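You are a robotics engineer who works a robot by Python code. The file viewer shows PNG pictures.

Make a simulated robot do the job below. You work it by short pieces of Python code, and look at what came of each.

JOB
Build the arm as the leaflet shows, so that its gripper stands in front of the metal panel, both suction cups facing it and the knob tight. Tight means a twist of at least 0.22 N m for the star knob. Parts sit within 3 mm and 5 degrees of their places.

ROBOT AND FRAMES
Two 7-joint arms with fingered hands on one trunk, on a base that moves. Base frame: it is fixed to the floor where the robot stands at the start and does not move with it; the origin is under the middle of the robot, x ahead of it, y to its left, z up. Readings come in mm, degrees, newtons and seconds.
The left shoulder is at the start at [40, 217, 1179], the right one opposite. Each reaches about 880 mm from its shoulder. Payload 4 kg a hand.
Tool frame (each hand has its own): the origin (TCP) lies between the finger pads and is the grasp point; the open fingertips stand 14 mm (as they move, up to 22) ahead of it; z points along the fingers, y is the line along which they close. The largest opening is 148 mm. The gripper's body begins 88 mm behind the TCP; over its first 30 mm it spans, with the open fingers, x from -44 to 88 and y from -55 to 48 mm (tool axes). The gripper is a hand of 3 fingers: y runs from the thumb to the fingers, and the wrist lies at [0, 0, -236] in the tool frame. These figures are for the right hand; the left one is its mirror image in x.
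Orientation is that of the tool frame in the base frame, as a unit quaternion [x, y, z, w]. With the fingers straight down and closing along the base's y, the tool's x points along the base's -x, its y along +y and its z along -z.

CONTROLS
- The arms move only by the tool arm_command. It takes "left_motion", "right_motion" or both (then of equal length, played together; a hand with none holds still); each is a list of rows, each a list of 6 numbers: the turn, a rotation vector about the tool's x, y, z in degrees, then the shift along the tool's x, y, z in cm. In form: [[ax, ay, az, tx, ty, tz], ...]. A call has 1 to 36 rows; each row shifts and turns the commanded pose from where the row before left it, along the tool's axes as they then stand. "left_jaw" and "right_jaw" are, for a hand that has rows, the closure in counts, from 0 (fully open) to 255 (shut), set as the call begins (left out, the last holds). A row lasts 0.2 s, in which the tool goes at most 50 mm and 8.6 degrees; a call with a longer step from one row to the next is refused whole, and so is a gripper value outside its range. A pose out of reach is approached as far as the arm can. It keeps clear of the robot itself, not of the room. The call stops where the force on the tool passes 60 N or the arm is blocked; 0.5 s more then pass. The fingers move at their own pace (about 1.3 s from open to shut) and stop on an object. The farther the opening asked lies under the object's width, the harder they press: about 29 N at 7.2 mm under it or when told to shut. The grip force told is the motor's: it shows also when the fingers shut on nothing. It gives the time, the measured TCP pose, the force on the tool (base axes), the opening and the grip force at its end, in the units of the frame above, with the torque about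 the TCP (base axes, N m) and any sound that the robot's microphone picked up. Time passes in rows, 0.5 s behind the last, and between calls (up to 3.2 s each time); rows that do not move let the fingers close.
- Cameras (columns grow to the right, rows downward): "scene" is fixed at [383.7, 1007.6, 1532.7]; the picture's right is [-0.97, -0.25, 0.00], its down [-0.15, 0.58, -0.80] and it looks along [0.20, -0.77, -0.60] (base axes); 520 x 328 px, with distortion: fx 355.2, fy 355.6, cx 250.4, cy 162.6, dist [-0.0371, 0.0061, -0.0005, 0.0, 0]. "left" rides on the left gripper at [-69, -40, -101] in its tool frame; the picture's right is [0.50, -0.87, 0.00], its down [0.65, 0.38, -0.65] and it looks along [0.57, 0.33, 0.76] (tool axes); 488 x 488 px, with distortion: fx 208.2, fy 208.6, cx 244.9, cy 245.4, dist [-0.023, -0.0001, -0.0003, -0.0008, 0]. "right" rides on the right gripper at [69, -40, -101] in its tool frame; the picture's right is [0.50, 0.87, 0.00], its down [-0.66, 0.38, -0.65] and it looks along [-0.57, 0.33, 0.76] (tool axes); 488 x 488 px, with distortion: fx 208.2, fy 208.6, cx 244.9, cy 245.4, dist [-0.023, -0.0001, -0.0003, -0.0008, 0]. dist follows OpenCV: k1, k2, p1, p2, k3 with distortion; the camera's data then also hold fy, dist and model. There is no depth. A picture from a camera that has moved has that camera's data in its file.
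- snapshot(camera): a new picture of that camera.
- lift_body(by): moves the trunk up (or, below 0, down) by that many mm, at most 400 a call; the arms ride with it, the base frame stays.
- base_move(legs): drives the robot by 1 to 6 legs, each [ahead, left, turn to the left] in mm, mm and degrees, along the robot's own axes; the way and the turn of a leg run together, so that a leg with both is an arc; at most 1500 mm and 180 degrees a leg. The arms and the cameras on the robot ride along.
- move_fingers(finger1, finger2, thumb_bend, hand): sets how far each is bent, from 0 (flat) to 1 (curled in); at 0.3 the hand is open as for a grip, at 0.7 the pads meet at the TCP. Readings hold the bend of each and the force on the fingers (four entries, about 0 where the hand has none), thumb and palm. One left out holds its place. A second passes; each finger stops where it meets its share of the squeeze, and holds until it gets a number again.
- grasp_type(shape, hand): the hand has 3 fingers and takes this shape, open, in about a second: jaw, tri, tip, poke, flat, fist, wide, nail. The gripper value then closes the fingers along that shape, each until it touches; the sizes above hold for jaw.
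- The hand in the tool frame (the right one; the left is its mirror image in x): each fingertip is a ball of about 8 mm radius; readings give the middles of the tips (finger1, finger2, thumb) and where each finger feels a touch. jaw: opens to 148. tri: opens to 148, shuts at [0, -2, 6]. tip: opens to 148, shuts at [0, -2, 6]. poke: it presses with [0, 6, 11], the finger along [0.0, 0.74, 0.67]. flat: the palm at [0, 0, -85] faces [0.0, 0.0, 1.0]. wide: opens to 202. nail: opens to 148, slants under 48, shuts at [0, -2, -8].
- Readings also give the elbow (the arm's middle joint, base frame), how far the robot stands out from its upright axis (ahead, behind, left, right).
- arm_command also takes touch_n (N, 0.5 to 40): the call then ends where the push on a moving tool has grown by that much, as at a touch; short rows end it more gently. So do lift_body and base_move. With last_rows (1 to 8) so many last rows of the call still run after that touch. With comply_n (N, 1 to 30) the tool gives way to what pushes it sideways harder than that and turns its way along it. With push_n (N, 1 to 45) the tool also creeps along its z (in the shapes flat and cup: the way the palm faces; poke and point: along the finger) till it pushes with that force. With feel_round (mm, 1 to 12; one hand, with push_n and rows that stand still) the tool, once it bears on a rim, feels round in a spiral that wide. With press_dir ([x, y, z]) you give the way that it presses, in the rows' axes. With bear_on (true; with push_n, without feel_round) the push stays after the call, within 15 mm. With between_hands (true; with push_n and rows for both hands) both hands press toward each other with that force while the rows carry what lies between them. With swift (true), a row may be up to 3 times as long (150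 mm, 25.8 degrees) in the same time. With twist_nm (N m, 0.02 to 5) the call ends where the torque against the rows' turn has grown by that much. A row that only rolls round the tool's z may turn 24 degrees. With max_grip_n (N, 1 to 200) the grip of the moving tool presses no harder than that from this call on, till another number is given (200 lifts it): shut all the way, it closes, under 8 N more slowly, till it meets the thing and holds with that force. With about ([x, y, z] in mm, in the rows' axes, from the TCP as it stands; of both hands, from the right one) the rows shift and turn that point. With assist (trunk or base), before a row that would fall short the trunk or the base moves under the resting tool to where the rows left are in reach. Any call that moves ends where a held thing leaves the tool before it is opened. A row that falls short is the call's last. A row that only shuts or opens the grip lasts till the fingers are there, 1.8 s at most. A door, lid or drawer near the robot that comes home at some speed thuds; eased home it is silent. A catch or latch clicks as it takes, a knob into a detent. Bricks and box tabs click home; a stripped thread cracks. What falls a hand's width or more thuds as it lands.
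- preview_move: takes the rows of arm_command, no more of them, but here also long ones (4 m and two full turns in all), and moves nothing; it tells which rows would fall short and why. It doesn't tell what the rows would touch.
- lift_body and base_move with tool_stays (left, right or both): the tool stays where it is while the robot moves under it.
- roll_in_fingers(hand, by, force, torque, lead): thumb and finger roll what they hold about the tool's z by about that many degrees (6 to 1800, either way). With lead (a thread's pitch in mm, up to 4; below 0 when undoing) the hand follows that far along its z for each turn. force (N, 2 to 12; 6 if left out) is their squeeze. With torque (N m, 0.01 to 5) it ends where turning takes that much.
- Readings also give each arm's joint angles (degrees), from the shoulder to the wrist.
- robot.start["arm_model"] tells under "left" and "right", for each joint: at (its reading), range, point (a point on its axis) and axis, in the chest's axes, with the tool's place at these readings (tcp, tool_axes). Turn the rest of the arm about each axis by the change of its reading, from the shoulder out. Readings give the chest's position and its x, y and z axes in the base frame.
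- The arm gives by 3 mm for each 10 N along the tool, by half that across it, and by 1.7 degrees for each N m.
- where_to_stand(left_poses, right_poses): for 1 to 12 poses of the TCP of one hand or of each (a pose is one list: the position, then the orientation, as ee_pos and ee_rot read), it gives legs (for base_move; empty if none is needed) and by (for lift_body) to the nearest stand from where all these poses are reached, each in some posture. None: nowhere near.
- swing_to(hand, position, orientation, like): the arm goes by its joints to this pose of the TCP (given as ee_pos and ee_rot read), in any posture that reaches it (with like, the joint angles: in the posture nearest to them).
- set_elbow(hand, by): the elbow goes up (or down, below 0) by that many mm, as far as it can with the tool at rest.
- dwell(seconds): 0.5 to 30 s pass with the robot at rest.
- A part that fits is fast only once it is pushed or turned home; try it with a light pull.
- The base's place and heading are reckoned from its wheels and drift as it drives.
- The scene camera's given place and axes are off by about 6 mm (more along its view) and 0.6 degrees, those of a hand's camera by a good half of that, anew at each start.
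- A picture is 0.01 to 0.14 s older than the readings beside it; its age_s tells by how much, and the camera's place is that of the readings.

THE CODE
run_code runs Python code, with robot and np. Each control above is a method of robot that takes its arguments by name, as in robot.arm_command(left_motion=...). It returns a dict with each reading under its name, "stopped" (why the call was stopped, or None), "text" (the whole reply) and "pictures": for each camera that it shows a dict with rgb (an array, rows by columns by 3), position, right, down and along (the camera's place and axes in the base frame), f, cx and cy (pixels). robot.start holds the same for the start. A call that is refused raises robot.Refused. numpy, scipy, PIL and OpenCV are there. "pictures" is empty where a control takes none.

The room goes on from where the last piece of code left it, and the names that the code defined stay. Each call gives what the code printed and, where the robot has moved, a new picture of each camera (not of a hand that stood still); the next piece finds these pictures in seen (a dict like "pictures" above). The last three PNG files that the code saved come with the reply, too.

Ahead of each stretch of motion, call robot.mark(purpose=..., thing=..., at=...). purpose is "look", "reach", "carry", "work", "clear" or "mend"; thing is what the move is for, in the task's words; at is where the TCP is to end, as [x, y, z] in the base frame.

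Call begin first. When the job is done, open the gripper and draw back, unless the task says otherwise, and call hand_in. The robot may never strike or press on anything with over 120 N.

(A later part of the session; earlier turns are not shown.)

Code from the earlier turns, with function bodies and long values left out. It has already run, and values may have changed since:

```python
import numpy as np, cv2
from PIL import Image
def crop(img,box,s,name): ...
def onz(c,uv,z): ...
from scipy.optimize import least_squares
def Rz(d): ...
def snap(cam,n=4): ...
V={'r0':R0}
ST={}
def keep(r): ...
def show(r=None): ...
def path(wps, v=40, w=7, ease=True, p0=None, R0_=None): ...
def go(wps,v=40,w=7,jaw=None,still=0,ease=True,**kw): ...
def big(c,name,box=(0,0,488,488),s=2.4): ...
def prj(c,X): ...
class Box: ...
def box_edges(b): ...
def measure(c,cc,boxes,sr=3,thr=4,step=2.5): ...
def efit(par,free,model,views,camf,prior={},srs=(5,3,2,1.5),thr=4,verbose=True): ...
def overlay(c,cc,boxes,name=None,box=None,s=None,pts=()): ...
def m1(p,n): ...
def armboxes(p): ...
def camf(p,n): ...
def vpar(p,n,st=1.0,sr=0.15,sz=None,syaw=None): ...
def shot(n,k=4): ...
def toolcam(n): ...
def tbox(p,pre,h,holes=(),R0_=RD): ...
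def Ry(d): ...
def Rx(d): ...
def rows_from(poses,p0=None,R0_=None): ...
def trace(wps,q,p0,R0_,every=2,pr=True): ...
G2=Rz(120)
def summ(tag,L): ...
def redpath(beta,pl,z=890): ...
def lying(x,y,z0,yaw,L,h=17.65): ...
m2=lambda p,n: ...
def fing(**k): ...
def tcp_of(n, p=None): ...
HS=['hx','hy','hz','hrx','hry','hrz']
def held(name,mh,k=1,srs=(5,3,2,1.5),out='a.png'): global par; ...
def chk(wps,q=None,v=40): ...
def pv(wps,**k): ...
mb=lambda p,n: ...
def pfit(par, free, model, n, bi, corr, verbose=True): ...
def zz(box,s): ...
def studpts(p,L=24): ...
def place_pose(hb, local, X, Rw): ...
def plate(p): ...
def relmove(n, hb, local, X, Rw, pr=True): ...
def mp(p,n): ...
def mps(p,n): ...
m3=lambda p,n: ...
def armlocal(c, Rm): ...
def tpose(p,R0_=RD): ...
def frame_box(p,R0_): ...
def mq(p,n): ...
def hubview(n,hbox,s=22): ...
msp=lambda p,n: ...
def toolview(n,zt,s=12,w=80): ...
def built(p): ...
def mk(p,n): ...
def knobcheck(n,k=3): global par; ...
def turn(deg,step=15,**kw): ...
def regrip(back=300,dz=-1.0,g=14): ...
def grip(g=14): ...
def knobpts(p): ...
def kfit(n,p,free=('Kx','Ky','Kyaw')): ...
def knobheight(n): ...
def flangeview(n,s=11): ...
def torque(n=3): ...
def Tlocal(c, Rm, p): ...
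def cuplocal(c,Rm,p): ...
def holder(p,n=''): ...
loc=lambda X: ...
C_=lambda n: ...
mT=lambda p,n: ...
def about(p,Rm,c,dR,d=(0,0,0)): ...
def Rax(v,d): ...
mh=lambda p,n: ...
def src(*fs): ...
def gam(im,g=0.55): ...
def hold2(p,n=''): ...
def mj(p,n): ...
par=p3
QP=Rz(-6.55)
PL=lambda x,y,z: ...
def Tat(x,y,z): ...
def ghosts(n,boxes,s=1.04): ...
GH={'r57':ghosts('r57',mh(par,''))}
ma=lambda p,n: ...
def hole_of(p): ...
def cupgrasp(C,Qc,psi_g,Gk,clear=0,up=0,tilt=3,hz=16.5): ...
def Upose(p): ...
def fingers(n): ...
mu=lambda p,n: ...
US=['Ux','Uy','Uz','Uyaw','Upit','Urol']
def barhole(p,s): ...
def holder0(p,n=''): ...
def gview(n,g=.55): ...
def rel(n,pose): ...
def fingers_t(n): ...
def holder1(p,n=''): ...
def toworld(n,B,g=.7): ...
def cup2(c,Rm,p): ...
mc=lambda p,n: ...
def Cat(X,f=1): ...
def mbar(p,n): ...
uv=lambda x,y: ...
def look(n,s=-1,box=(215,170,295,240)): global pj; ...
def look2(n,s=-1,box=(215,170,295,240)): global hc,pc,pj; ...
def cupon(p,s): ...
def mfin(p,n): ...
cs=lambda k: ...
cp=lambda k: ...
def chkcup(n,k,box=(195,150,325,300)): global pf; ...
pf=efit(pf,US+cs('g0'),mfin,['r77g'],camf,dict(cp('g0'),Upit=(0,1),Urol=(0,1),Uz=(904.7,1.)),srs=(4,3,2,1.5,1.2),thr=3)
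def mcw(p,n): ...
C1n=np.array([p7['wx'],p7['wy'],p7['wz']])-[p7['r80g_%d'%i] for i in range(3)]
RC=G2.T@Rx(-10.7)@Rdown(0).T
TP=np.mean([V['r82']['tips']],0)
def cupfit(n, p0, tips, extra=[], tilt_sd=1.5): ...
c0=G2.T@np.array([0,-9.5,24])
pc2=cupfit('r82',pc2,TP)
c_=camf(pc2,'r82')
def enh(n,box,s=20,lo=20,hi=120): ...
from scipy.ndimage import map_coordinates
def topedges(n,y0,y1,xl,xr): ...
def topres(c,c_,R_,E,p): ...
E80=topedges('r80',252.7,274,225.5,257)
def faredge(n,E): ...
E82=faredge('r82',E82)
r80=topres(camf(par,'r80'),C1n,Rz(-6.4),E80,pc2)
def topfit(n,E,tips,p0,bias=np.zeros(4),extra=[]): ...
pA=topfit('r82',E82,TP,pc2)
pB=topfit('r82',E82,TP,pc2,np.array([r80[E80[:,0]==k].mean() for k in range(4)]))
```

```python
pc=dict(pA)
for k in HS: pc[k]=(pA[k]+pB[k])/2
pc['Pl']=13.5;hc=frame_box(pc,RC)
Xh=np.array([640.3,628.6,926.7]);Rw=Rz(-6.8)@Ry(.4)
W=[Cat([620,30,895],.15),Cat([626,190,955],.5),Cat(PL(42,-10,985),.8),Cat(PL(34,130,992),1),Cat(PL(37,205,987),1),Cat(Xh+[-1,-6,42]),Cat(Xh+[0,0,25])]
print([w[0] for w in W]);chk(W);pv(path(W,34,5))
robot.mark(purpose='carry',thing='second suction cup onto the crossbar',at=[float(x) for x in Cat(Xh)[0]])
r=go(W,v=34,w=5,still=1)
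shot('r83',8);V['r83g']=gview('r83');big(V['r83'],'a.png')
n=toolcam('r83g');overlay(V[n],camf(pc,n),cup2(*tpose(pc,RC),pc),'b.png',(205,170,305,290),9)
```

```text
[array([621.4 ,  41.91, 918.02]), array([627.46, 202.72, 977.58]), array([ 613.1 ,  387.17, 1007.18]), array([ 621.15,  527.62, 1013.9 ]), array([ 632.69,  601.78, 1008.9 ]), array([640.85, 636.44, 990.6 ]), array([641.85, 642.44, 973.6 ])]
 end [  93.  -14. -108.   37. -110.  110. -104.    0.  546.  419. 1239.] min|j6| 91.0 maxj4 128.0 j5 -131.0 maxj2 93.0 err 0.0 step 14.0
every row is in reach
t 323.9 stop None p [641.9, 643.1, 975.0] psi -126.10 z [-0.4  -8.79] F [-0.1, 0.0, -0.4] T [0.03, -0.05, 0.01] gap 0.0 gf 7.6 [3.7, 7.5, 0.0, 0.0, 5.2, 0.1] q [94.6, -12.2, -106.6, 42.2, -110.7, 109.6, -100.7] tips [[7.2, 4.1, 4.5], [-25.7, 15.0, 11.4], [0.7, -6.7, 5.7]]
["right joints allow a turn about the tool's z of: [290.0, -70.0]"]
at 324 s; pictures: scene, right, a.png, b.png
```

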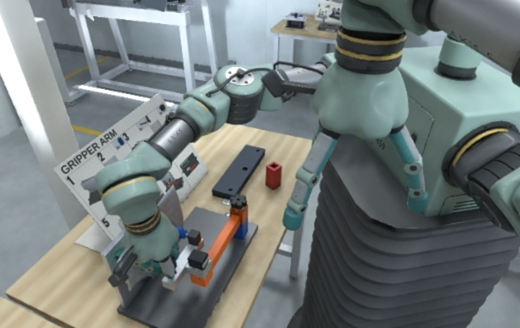

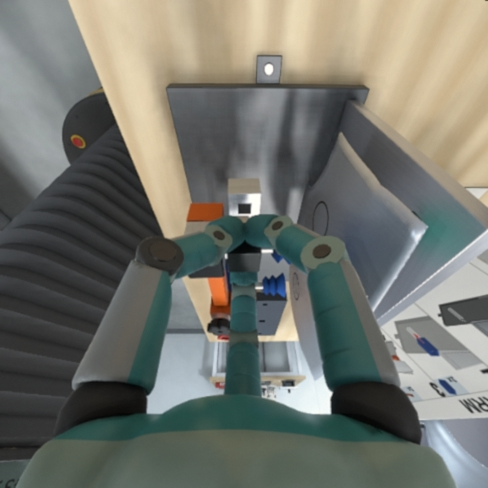

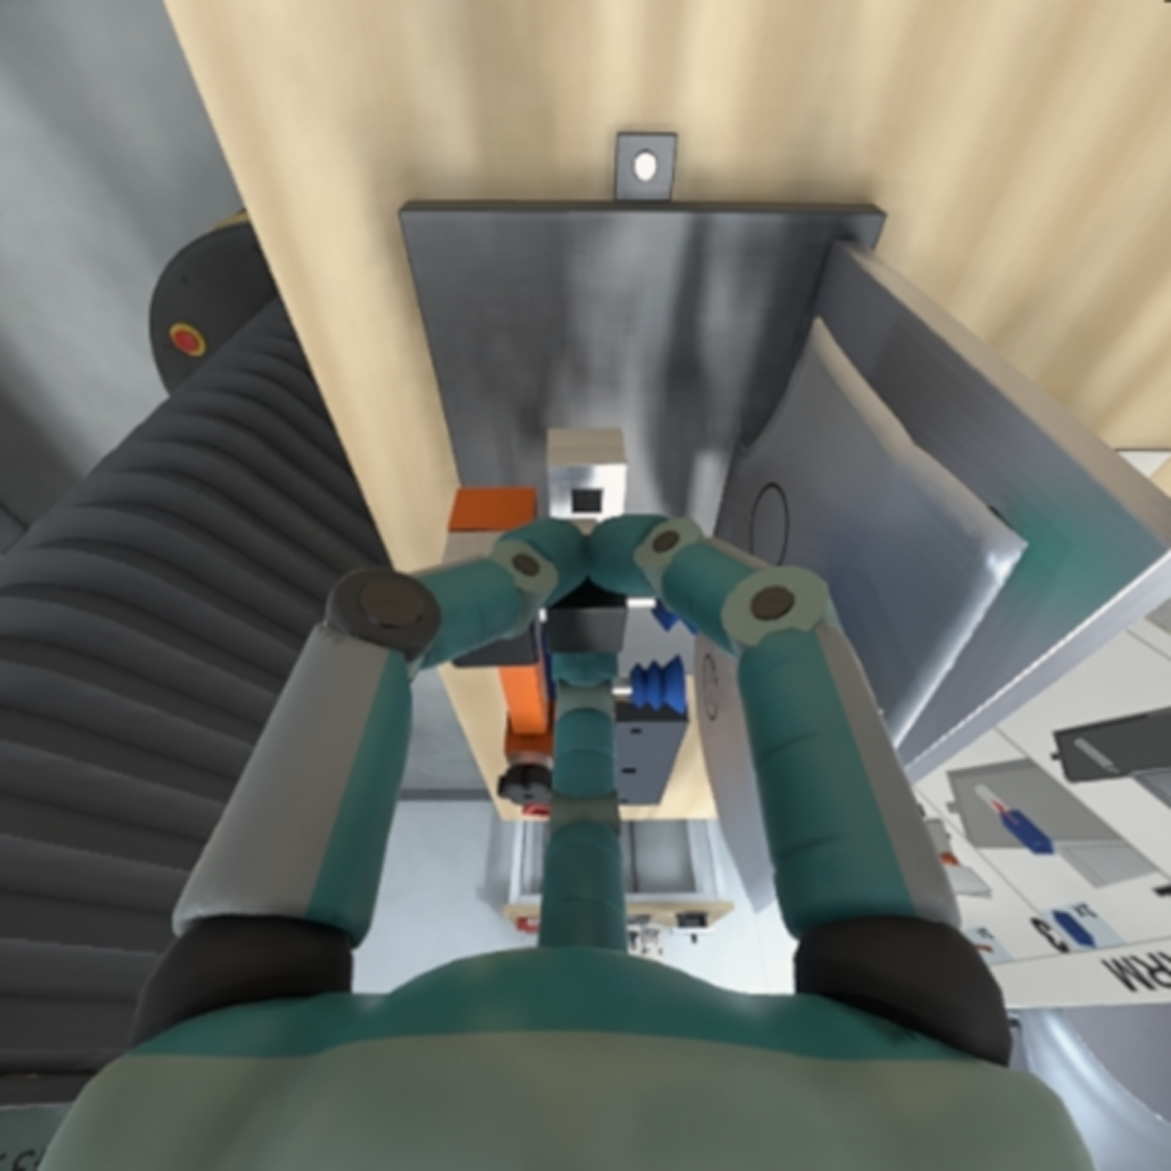

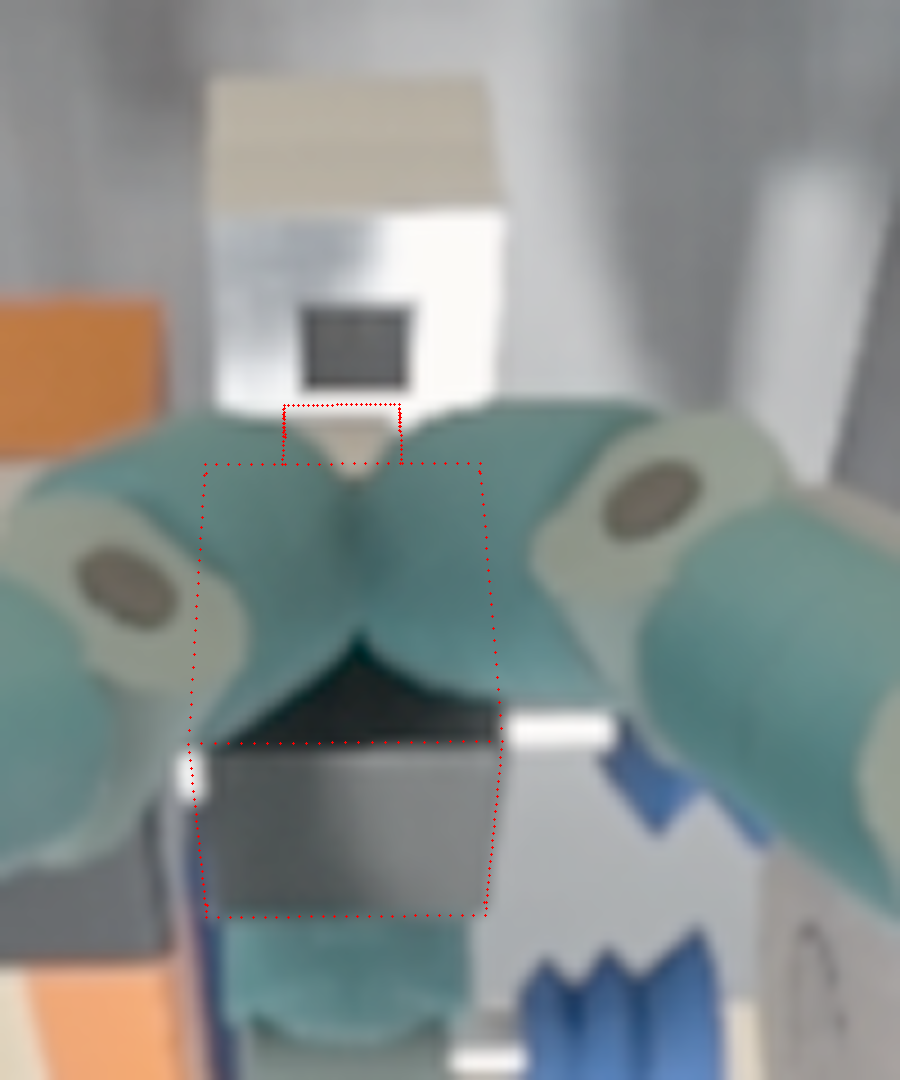

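```python
Image.fromarray(enh('r83',(226,198,264,230),28,120,255)).save('a.png')
print(V['r83']['rgb'][200:226,244].tolist())
def gh(n):
    F=fingers(n)
    for b in F: b.h=np.array(b.h)-1
    return F+toworld(n,cup2(*tpose(pc,RC),pc),1.)
def mend(p,n):
    B=Tlocal(*Upose(p),p);A=built(p)
    return [B[1],B[0],Box(B[2].c,B[2].R,np.array(B[2].h)+2.5,ghost=True),A[1]]+[Box(b.c,b.R,b.h,ghost=True) for b in cuplocal(*cupon(p,-1),p)]+GH.get(n,[])
GH['r83']=gh('r83')
pg=dict(pf);pg.update(Ux=595,Uy=584.6,Uz=904.7,Uyaw=-6.8,Upit=.3,Urol=0,Bx=571,By=386,Bz=876.8,Byaw=263.1,Bpit=0,g0=0)
overlay(V['r83'],camf(pg,'r83'),mend(pg,'r83'),'b.png',(175,160,285,250),10)
pg=efit(pg,US,mbar,['r83'],camf,dict(Upit=(.3,.5),Urol=(0,.5),Uz=(904.7,.7),Uyaw=(-6.8,.5)),srs=(4,3,2,1.5,1.2))
overlay(V['r83'],camf(pg,'r83'),mend(pg,'r83'),'c.png',(175,160,285,250),10)
Xj,Rj=barhole(pg,1);relmove('r83',hc,[0,0,-16.3],Xj,Rj);print(tcp_of('r83')[0],ST['p'])
```

```text
[[160, 165, 171], [171, 176, 181], [171, 175, 180], [129, 132, 136], [67, 69, 71], [42, 43, 44], [45, 45, 45], [45, 45, 44], [44, 45, 45], [44, 45, 46], [44, 46, 47], [43, 44, 45], [45, 45, 45], [124, 121, 120], [218, 214, 212], [210, 205, 201], [141, 135, 127], [116, 108, 95], [123, 112, 98], [127, 116, 99], [130, 120, 104], [125, 119, 104], [95, 96, 84], [48, 57, 50], [30, 46, 42], [28, 47, 44]]
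Ux=594.15(0.41)  Uy=585.18(0.45)  Uz=904.64(0.44)  Uyaw=-6.64(0.35)  Upit=0.62(0.47)  Urol=-0.19(0.29)
{'r83': (37, 0.11)}
now [638.87 631.09 937.57] want [639.93 629.92 925.78] turn [-0.29  0.43  0.01]
[640.37 644.83 975.81] [641.9 643.1 975. ]
at 324 s; pictures: a.png, b.png, c.png
```

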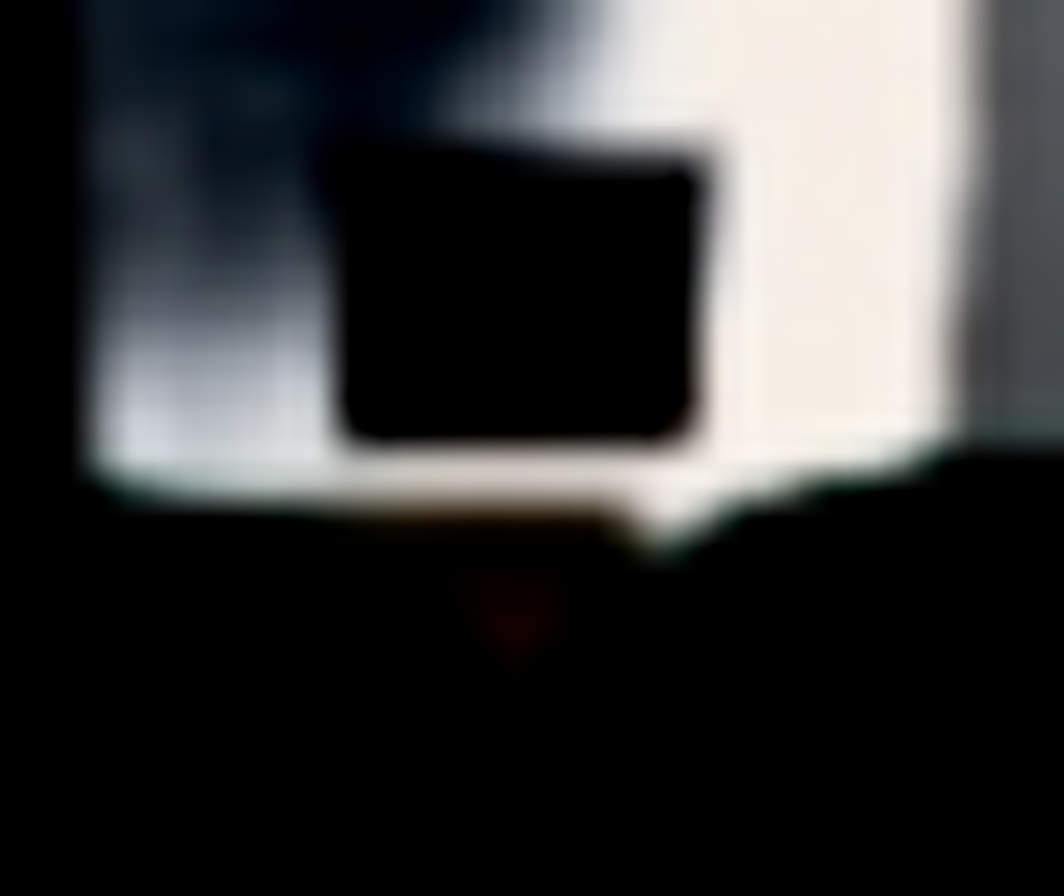

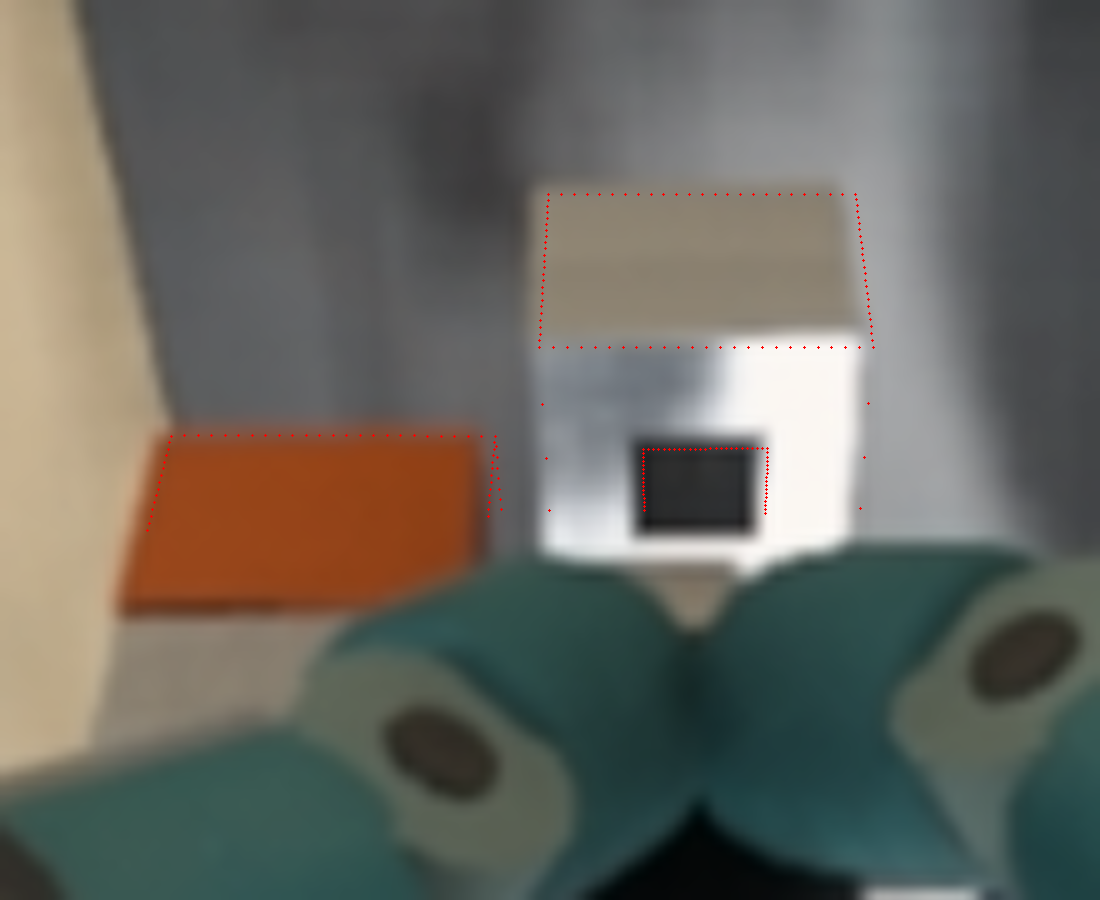

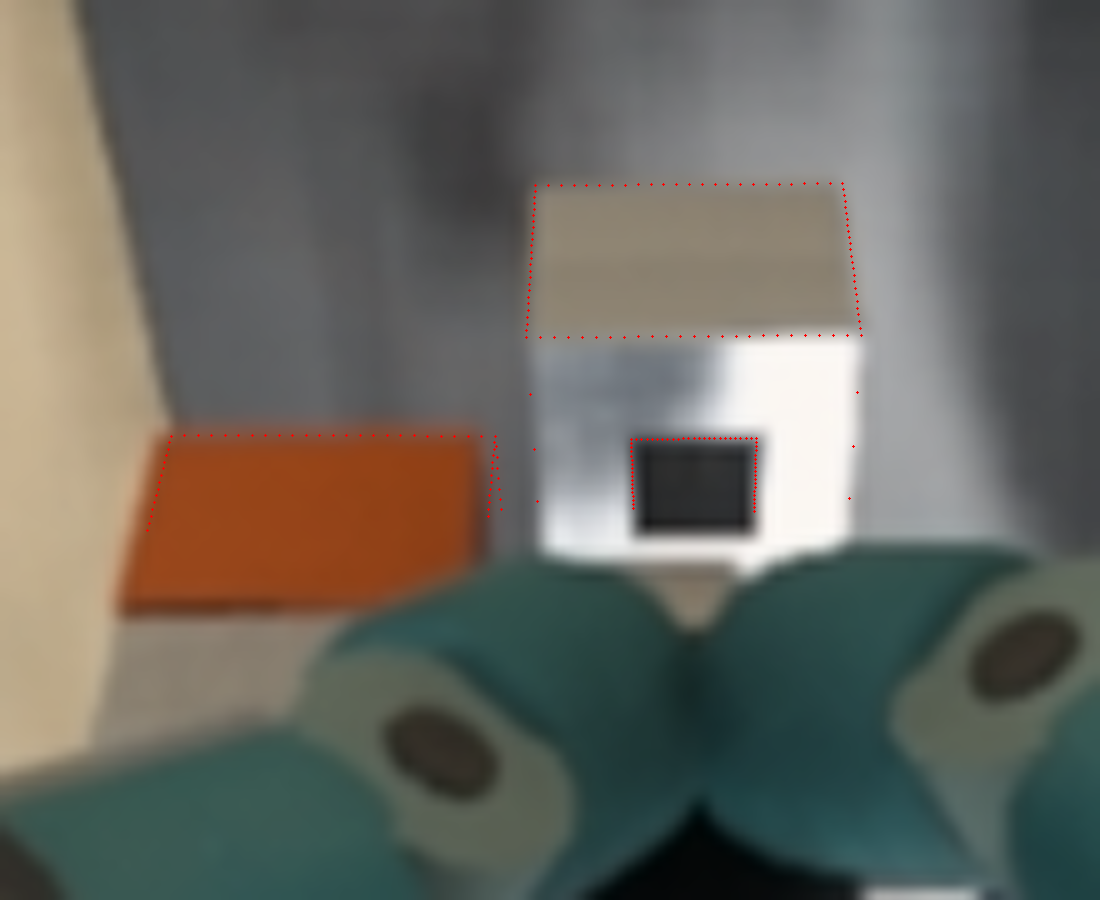

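```python
E83=E82.copy();E83[:,1]+=.45;E83[:,2]+=np.where(E83[:,0]==0,.35,0)
b80=np.array([r80[E80[:,0]==k].mean() for k in range(4)])
TP=np.mean([V['r82']['tips'],V['r83']['tips']],0)
for Pl in (13,14.5,16.3):
    q=topfit('r83',E83,TP,pc,b80*.5,[((4.9,4.9,-Pl),(248.3,215.7),1.5)])
    c_,R_=tpose(q,RC);rr=topres(camf(par,'r83t'),c_,R_,E83,q);pt,Rt=tcp_of('r83')
    print('Pl',Pl,'res',[round(rr[E83[:,0]==k].mean(),2) for k in range(4)],'tip',pt+Rt@(c_+R_@[0,0,-Pl]));print()
L=snap('left',8);V['l83']=L;big(L,'a.png');uvl=prj(L,np.array([640,630,945.]));print(uvl,L['position'])
u,v=[int(x) for x in uvl]
if 25<u<463 and 25<v<463: crop(gam(L['rgb'],.7),(u-25,v-25,u+25,v+25),20,'b.png')
```

```text
hx=-9.72(0.34)  hy=5.12(0.24)  hz=23.98(0.42)  hrx=0.76(0.48)  hry=-3.02(0.45)  hrz=1.47(1.25)
tips in cup frame [[6.4, 18.1, 17.3], [0.5, -16.3, 14.8], [-6.0, 17.0, 15.7]]
bottom world [638.58 630.47 953.76] axis [ 1.45  0.03 57.28] yaw -7.924918117619635
block edge, peg tip rows [242.53 221.52] [241.9  215.07] [241.8  212.59]
Pl 13 res [np.float64(0.27), np.float64(0.09), np.float64(-0.19), np.float64(0.16)] tip [638.25 630.46 940.76]

hx=-10.05(0.58)  hy=5.35(0.36)  hz=24.13(0.55)  hrx=0.45(0.54)  hry=-3.43(0.67)  hrz=1.68(1.32)
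tips in cup frame [[6.4, 18.4, 17.5], [0.6, -16.0, 14.8], [-6.1, 17.2, 16.0]]
bottom world [638.58 630.05 953.67] axis [ 1.41  0.54 57.28] yaw -8.128458705350834
block edge, peg tip rows [242.64 221.78] [242.01 215.48] [241.91 213.04]
Pl 14.5 res [np.float64(0.34), np.float64(-0.05), np.float64(-0.18), np.float64(0.14)] tip [638.22 629.92 939.17]

hx=-10.11(0.63)  hy=5.44(0.38)  hz=24.18(0.59)  hrx=0.29(0.54)  hry=-3.49(0.70)  hrz=1.69(1.33)
tips in cup frame [[6.3, 18.4, 17.6], [0.5, -15.9, 14.7], [-6.1, 17.3, 16.1]]
bottom world [638.61 629.94 953.64] axis [ 1.32  0.69 57.28] yaw -8.119875603006756
block edge, peg tip rows [242.71 221.84] [242.11 215.58] [242.02 213.15]
Pl 16.3 res [np.float64(0.36), np.float64(-0.08), np.float64(-0.17), np.float64(0.14)] tip [638.24 629.75 937.34]

[ 267.57 -194.43] [ 424.1  671.4 1373.5]
at 324 s; pictures: a.png
```

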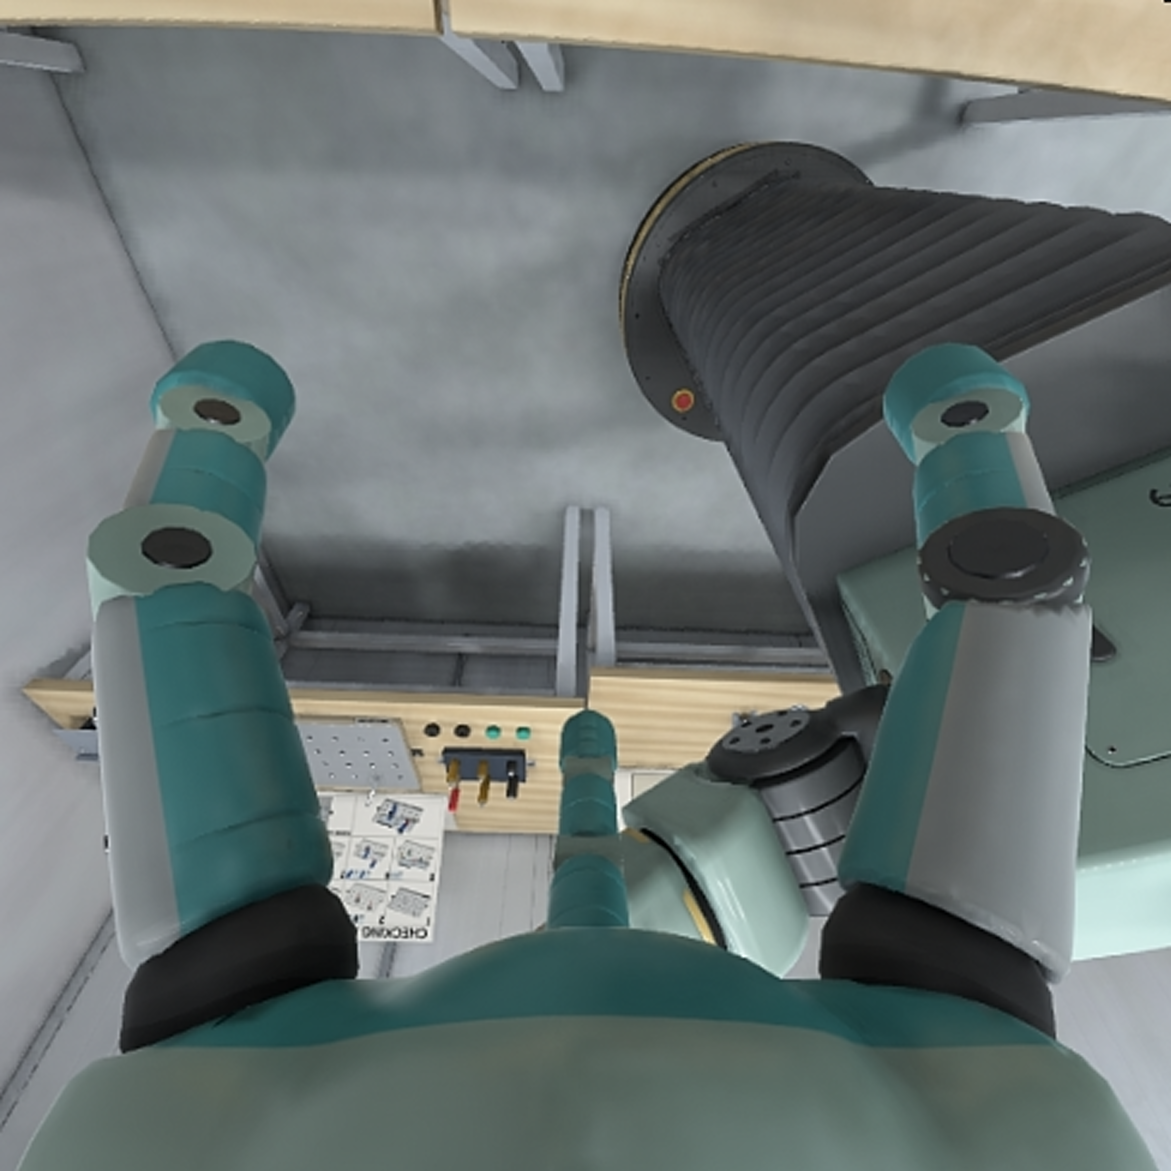

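```python
d=QP@np.array([1.45,.7,0]);p0=ST['p'].copy();R0_=ST['R'].copy();R1=Ry(-.6)@Rz(.6)@R0_
tipv=R0_@(hc.c+hc.R@[0,0,-14.3]);tipn=R1@(hc.c+hc.R@[0,0,-14.3])
poses=[(p0+tipv-tipn+d*f+[0,0,-z],R1) for f,z in ((.4,1.5),(.8,4.5),(1,7.5),(1,9.5),(1,11),(1,12.2),(1,13.4),(1,14.6),(1,15.8),(1,17),(1,18))]
r=keep(robot.arm_command(right_motion=rows_from(poses)+[[0]*6],touch_n=2));show(r)
def look3(n):
    global pg
    shot(n,8);GH[n]=gh(n)
    pg=efit(pg,US,mbar,[n],camf,dict(Upit=(.5,.5),Urol=(0,.5),Uz=(904.7,.7),Uyaw=(-6.7,.5)),srs=(4,3,2,1.5,1.2))
    Xj,Rj=barhole(pg,1);relmove(n,hc,[0,0,-14.3],Xj,Rj)
    overlay(gview(n,.7),camf(pg,n),mbar(pg,n)[:3],'a.png',(215,175,275,235),17);crop(gview(n,.7)['rgb'],(205,170,305,290),9,'b.png')
    c=camf(pg,n);print('hole near edge',prj(c,Xj+Rj@[0,5.07,0]),'corners',prj(c,Xj+Rj@[-5.07,5.07,0]),prj(c,Xj+Rj@[5.07,5.07,0]));print(V[n]['rgb'][204:226,243].mean(1).round(0))
look3('r84')
```

```text
t 326.6 stop stopped in row 11 (right hand): the force on the tool changed by as much as was asked; the commanded pose now lies on the row's line, as far along as the tool got p [643.1, 641.7, 960.3] psi -125.84 z [ 0.13 -8.53] F [1.7, 1.3, 0.2] T [0.0, -0.05, -0.01] gap 0.0 gf 6.2 [3.2, 5.6, 0.1, 0.1, 4.2, 0.0] q [93.1, -12.1, -106.9, 42.7, -111.2, 107.7, -99.8] tips [[8.3, 0.3, 6.9], [-23.8, 12.6, 11.8], [1.1, -11.8, 7.2]]
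["right joints allow a turn about the tool's z of: [290.0, -70.0]", "stopped in row 11 (right hand): the force on the tool changed by as much as was asked; the commanded pose now lies on the row's line, as far along as the tool got"]
Ux=592.36(0.36)  Uy=585.68(0.45)  Uz=904.72(0.44)  Uyaw=-6.66(0.32)  Upit=0.59(0.33)  Urol=0.04(0.29)
{'r84': (21, 0.05)}
now [640.64 629.89 924.06] want [638.13 630.32 926.09] turn [-0.02  0.85 -0.44]
hole near edge [239.2  215.24] corners [232.5 215.3] [245.89 215.18]
[118.  97.  83.  81.  77.  77.  76.  71.  65.  61.  59.  58.  57.  55.  55.  54.  53.  52.  51.  51.  51.  50.]
at 327 s; pictures: scene, right, a.png, b.png
```

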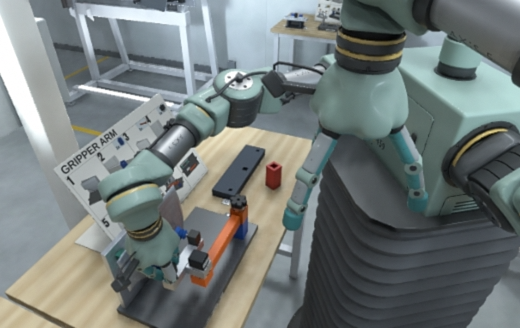

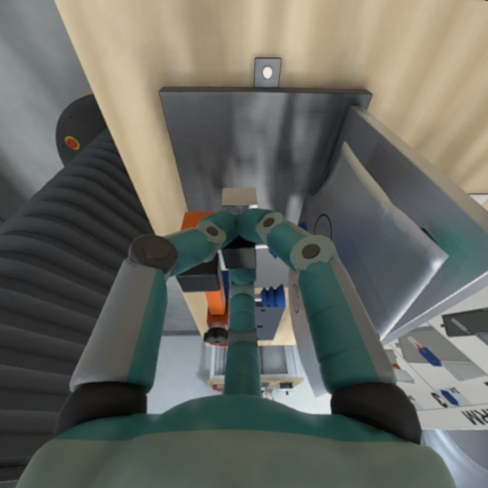

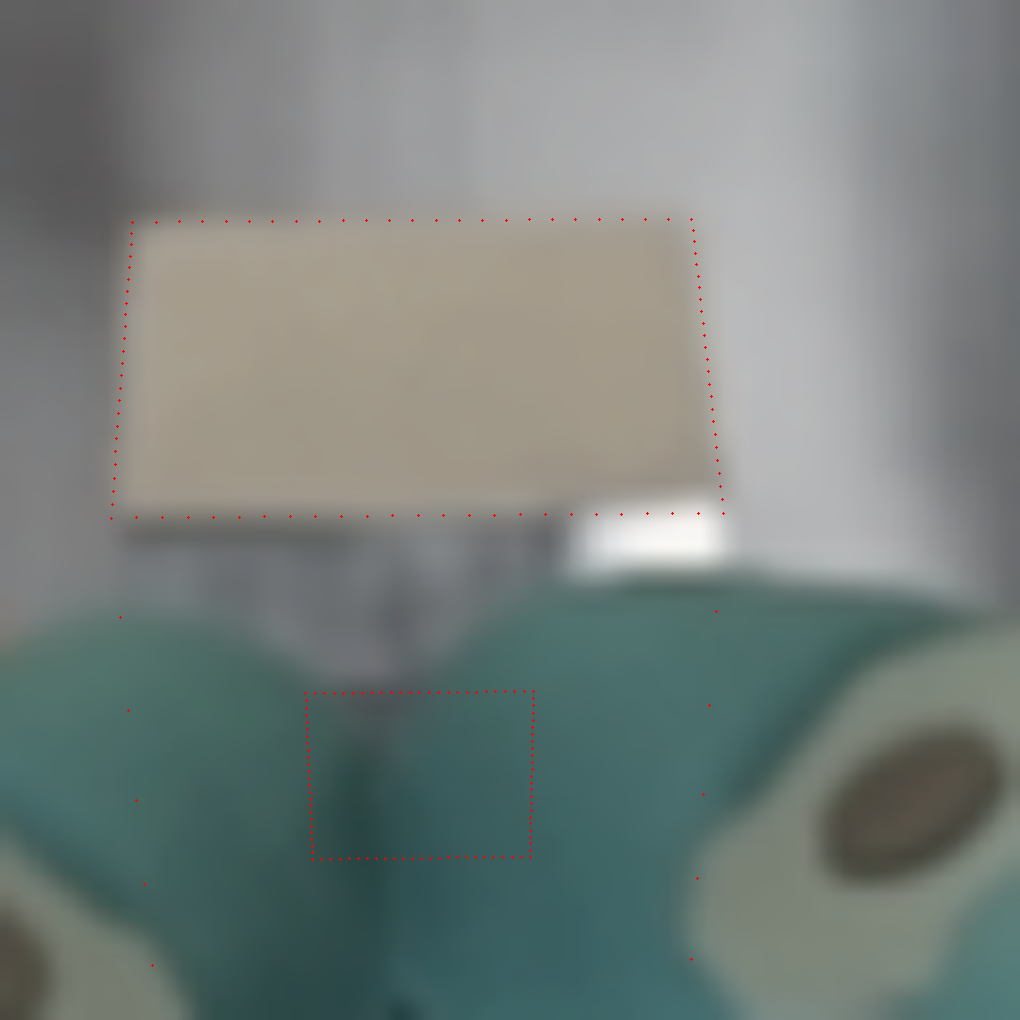

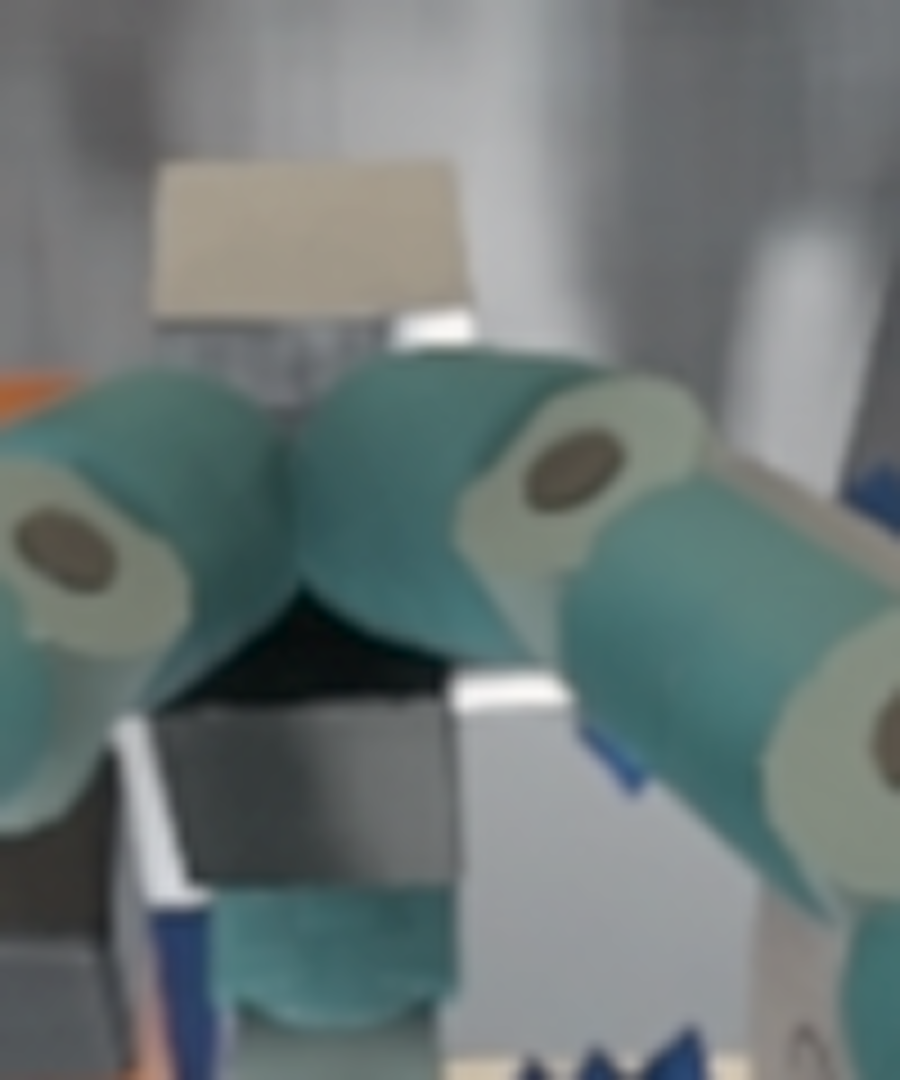

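```python
Image.fromarray(enh('r84',(215,236,275,280),18,10,150)).save('a.png')
E84=topedges('r84',247.3,268,224,255)
g=V['r84']['rgb'].astype(float);g=g[...,1]-g[...,0]
for e in E84:
    if e[0]==1:
        t=np.arange(264,272,.05);v=map_coordinates(g,[t,0*t+e[1]],order=3);e[2]=t[np.argmin(np.abs(v-(v[:10].mean()+v[-10:].mean())/2))]
print(E84.round(1).T)
q=topfit('r84',E84,V['r84']['tips'],pc,b80*.5);c_,R_=tpose(q,RC);pt,Rt=tcp_of('r84');Xj,Rj=barhole(pg,1)
print('tip - hole',Rj.T@(pt+Rt@(c_+R_@[0,0,-14.3])-Xj),'bottom - hole',Rj.T@(pt+Rt@c_-Xj))
overlay(gview('r84',.7),camf(par,'r84'),[Box(pt+Rt@b.c,Rt@b.R,b.h,ghost=b.ghost) for b in cup2(c_,R_,dict(q,Pl=14.3))],'b.png',(205,170,305,290),9)
print(ST['r'].get('right_touch'))
# did the build or the hand move sideways?  plate corner and tab in both pictures
for n,uv_ in (('r83',(268.4,68.6)),('r84',(267.2,72))):
    im=V[n]['rgb'].astype(float).min(2);u,v=[int(round(x)) for x in uv_];w=np.clip(im[v-8:v+9,u-7:u+8]-170,0,None);yy,xx=np.mgrid[v-8:v+9,u-7:u+8]
    print(n,'screw',onz(camf(par,n),((w*xx).sum()/w.sum(),(w*yy).sum()/w.sum()),806),tcp_of(n)[0])
```

```text
[[  0.    0.    0.    0.    0.    0.    0.    0.    1.    1.    1.    1.    1.    1.    1.    1.    2.    3.    2.    3.    2.    3.    2.    3.
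    2.    3.    2.    3. ]
 [230.  233.1 236.3 239.4 242.6 245.7 248.9 252.  229.  232.  235.  238.  241.  244.  247.  250.  221.7 255.7 222.  255.8 222.5 255.9 223.  256.
  223.8 256.1 224.6 256.3]
 [248.  248.2 248.1 247.7 247.5 247.5 247.7 247.1 268.7 268.4 268.4 268.4 268.4 268.4 268.2 267.9 251.3 251.3 254.  254.  256.8 256.8 259.5 259.5
  262.3 262.3 265.  265. ]]
hx=-7.75(0.57)  hy=2.29(0.74)  hz=24.46(0.40)  hrx=-1.93(1.66)  hry=-1.88(1.00)  hrz=-2.56(1.22)
tips in cup frame [[7.2, 16.9, 15.3], [0.2, -17.1, 15.2], [-6.9, 17.3, 15.1]]
bottom world [639.08 632.43 937.27] axis [-1.19  0.69 57.29] yaw -3.0104980396168473
block edge, peg tip rows [239.18 217.34] [240.09 211.27] [240.16 208.84]
tip - hole [ 1.04  2.06 -3.1 ] bottom - hole [ 0.58  2.21 11.19]
[[2.6, 1.7, 8.0], [-19.0, 10.1, 10.9], [-4.4, -8.2, 8.8]]
r83 screw [672.6  699.14 806.  ] [640.37 644.83 975.81]
r84 screw [672.26 698.32 806.  ] [641.72 643.68 960.3 ]
at 327 s; pictures: a.png, b.png
```

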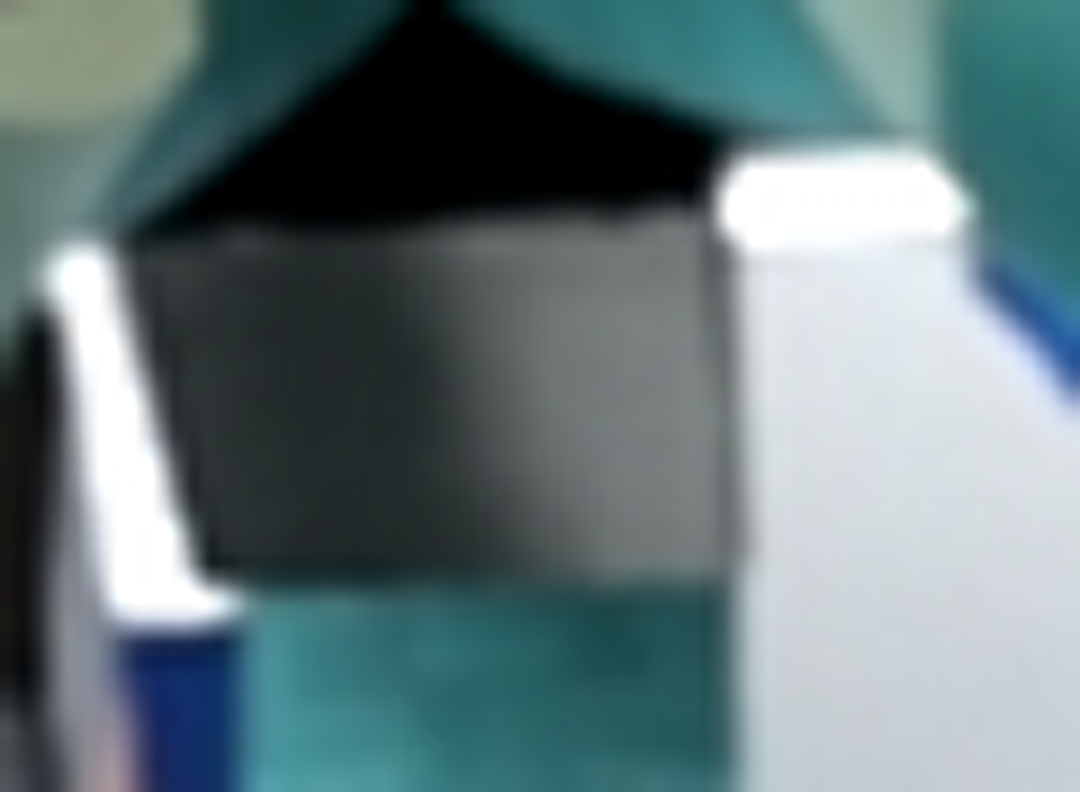

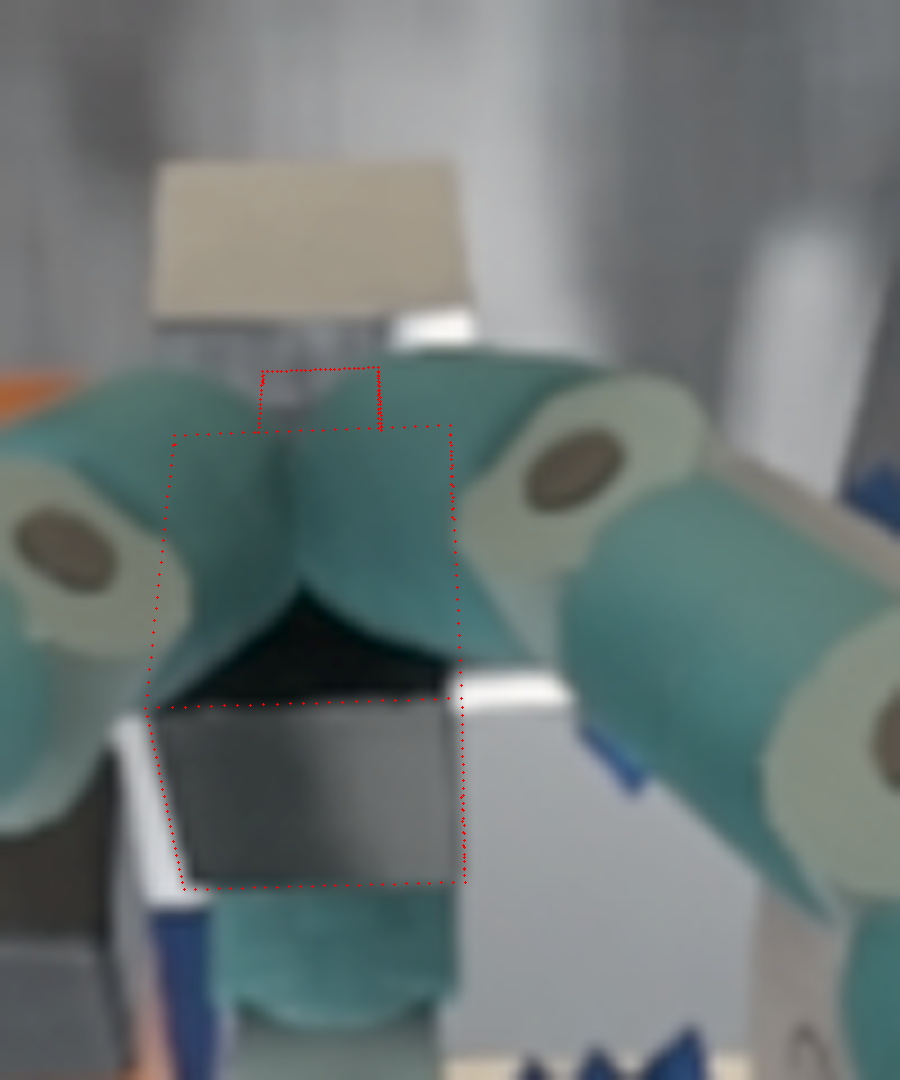

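```python
robot.mark(purpose='work',thing='press the second suction cup home',at=[643.,643.,949.])
dn=[float(x) for x in ST['R'].T@np.array([0,0,-1.])]
r=keep(robot.arm_command(right_motion=[[0]*6]*7,push_n=5,comply_n=1,press_dir=dn));show(r)
shot('r85',8);GH['r85']=gh('r85')
pg=efit(pg,US,mbar,['r85'],camf,dict(Upit=(.5,.5),Urol=(0,.7),Uz=(904.7,.7),Uyaw=(-6.7,.5)),srs=(4,3,2,1.5,1.2))
crop(gview('r85',.7)['rgb'],(205,170,305,290),9,'b.png');print(np.array(r['right_fingertips'])@G2.T)
```

```text
t 328.5 stop None p [642.7, 643.9, 954.7] psi -125.84 z [ 0.18 -8.63] F [-0.6, 0.5, 3.0] T [-0.02, 0.03, -0.02] gap 0.0 gf 8.5 [4.8, 7.3, 0.0, 0.0, 5.1, 0.0] q [92.7, -12.3, -107.1, 42.1, -111.3, 107.4, -99.9] tips [[7.3, 2.8, 6.7], [-25.0, 13.0, 12.6], [-0.2, -8.6, 6.0]]
["right joints allow a turn about the tool's z of: [290.0, -70.0]"]
Ux=594.33(0.38)  Uy=584.44(0.50)  Uz=904.60(0.46)  Uyaw=-6.62(0.33)  Upit=0.83(0.49)  Urol=-0.27(0.38)
{'r85': (29, 0.11)}
[[ -6.07   4.92   6.7 ]
 [  1.24 -28.15  12.6 ]
 [  7.55   4.13   6.  ]]
at 328 s; pictures: scene, right, b.png
```

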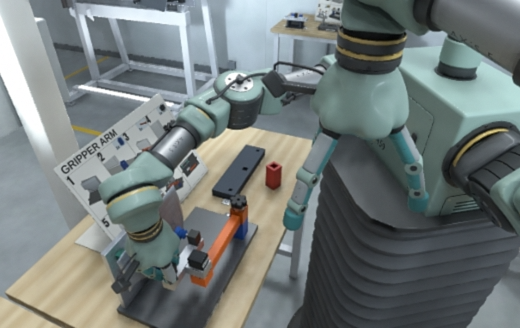

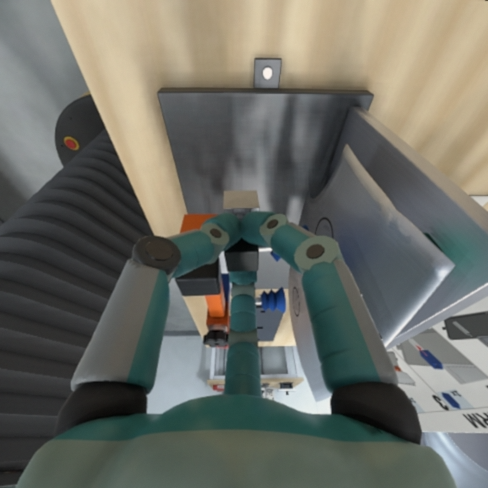

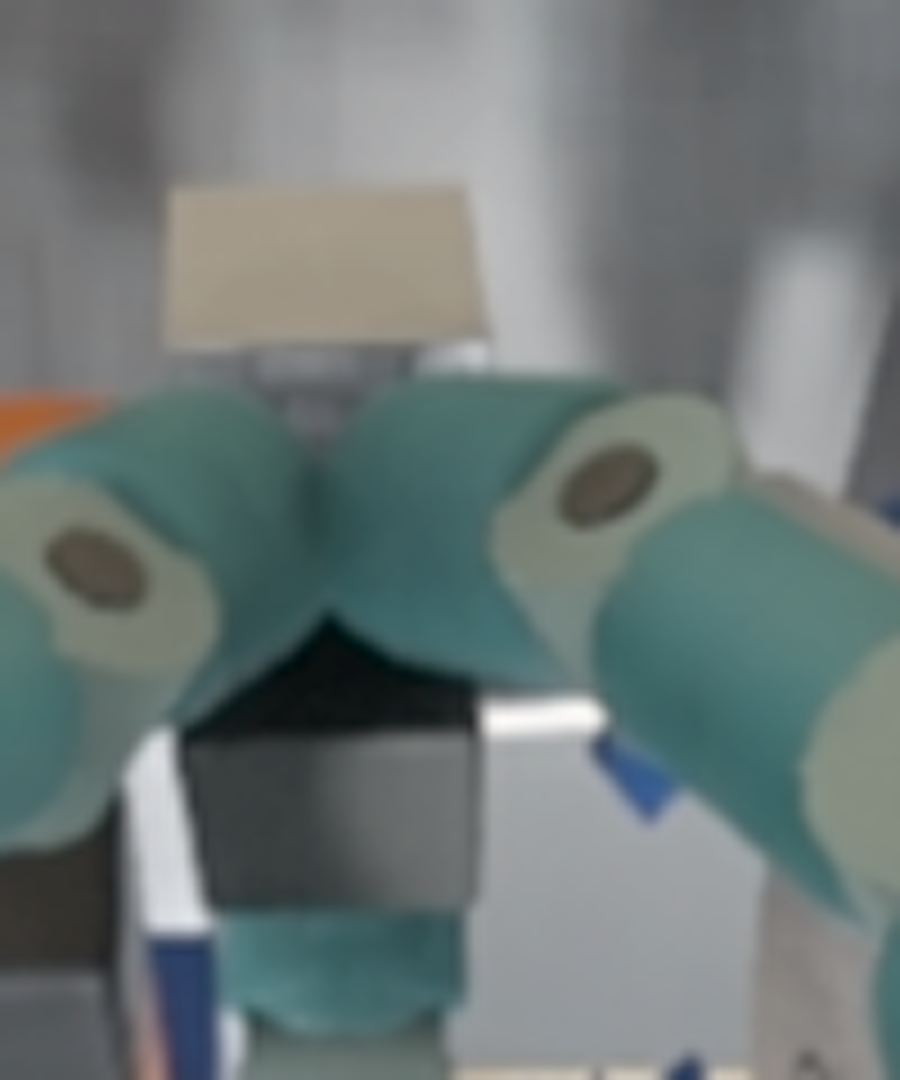

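```python
E85=topedges('r85',251,270.5,226,257.5)
g=V['r85']['rgb'].astype(float);g=g[...,1]-g[...,0]
for e in E85:
    if e[0]==1:
        t=np.arange(266.5,274.5,.05);v=map_coordinates(g,[t,0*t+e[1]],order=3);e[2]=t[np.argmin(np.abs(v-(v[:10].mean()+v[-10:].mean())/2))]
q=topfit('r85',E85,V['r85']['tips'],pc,b80*.5);c_,R_=tpose(q,RC);pt,Rt=tcp_of('r85');Xj,Rj=barhole(pg,1)
print('tip - hole',Rj.T@(pt+Rt@(c_+R_@[0,0,-14.3])-Xj),'bottom - hole',Rj.T@(pt+Rt@c_-Xj),Xj)
```

```text
hx=-8.63(0.50)  hy=4.16(0.67)  hz=23.83(0.32)  hrx=-0.67(1.51)  hry=-1.29(0.93)  hrz=-1.64(1.10)
tips in cup frame [[7.2, 16.8, 14.6], [-1.1, -16.5, 14.1], [-6.5, 16.6, 15.4]]
bottom world [641.03 629.97 934.38] axis [-0.55 -0.51 57.3 ] yaw -4.15086138119011
block edge, peg tip rows [241.19 220.09] [241.58 213.45] [241.59 210.94]
tip - hole [ 0.97  1.01 -5.44] bottom - hole [0.64 0.8  8.86] [640.17 629.23 925.54]
at 328 s; pictures: none, as the robot has not moved
```

```python
dn=[float(x) for x in ST['R'].T@np.array([0,0,-1.])];z0=ST['p'][2]
r=keep(robot.arm_command(right_motion=[[0]*6]*8,push_n=6,comply_n=1,press_dir=dn));show(r);print('sank',z0-ST['p'][2],np.array(r['right_fingertips'])@G2.T)
shot('r86',8);crop(gview('r86',.7)['rgb'],(205,170,305,290),9,'a.png')
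if z0-ST['p'][2]>1.5 and not r['stopped']:
    fing(finger2=0.52)
    shot('r87',8);crop(gview('r87',.7)['rgb'],(205,170,305,290),9,'b.png')
```

```text
t 330.2 stop None p [643.4, 642.9, 953.1] psi -125.84 z [ 0.18 -8.63] F [0.8, 0.3, 4.9] T [-0.02, 0.0, 0.01] gap 0.0 gf 8.6 [4.8, 7.4, 0.0, 0.1, 5.5, 0.1] q [92.4, -12.3, -107.2, 41.8, -111.3, 107.2, -100.0] tips [[7.5, 2.9, 5.9], [-25.0, 13.0, 12.6], [-0.2, -8.6, 6.0]]
["right joints allow a turn about the tool's z of: [290.0, -70.0]"]
sank 1.6000000000000227 [[ -6.26   5.05   5.9 ]
 [  1.24 -28.15  12.6 ]
 [  7.55   4.13   6.  ]]
t 331.6 stop None p [642.8, 641.2, 950.7] psi -125.74 z [ 0.09 -8.68] F [0.3, 1.5, -0.5] T [0.02, -0.02, -0.01] gap 0.3 gf 0.7 [0.6, 0.1, 0.0, 0.1, 0.8, 0.0] q [92.2, -12.1, -107.1, 42.5, -111.4, 106.9, -99.4] tips [[7.5, 2.9, 5.9], [-33.5, 18.5, 9.8], [0.0, -10.7, 6.1]]
  bend [0.7, 0.53, 0.69] touch [[2.2, 3.7, 7.8], None, [-3.6, -7.7, 7.9]]
at 332 s; pictures: scene, right, a.png, b.png
```

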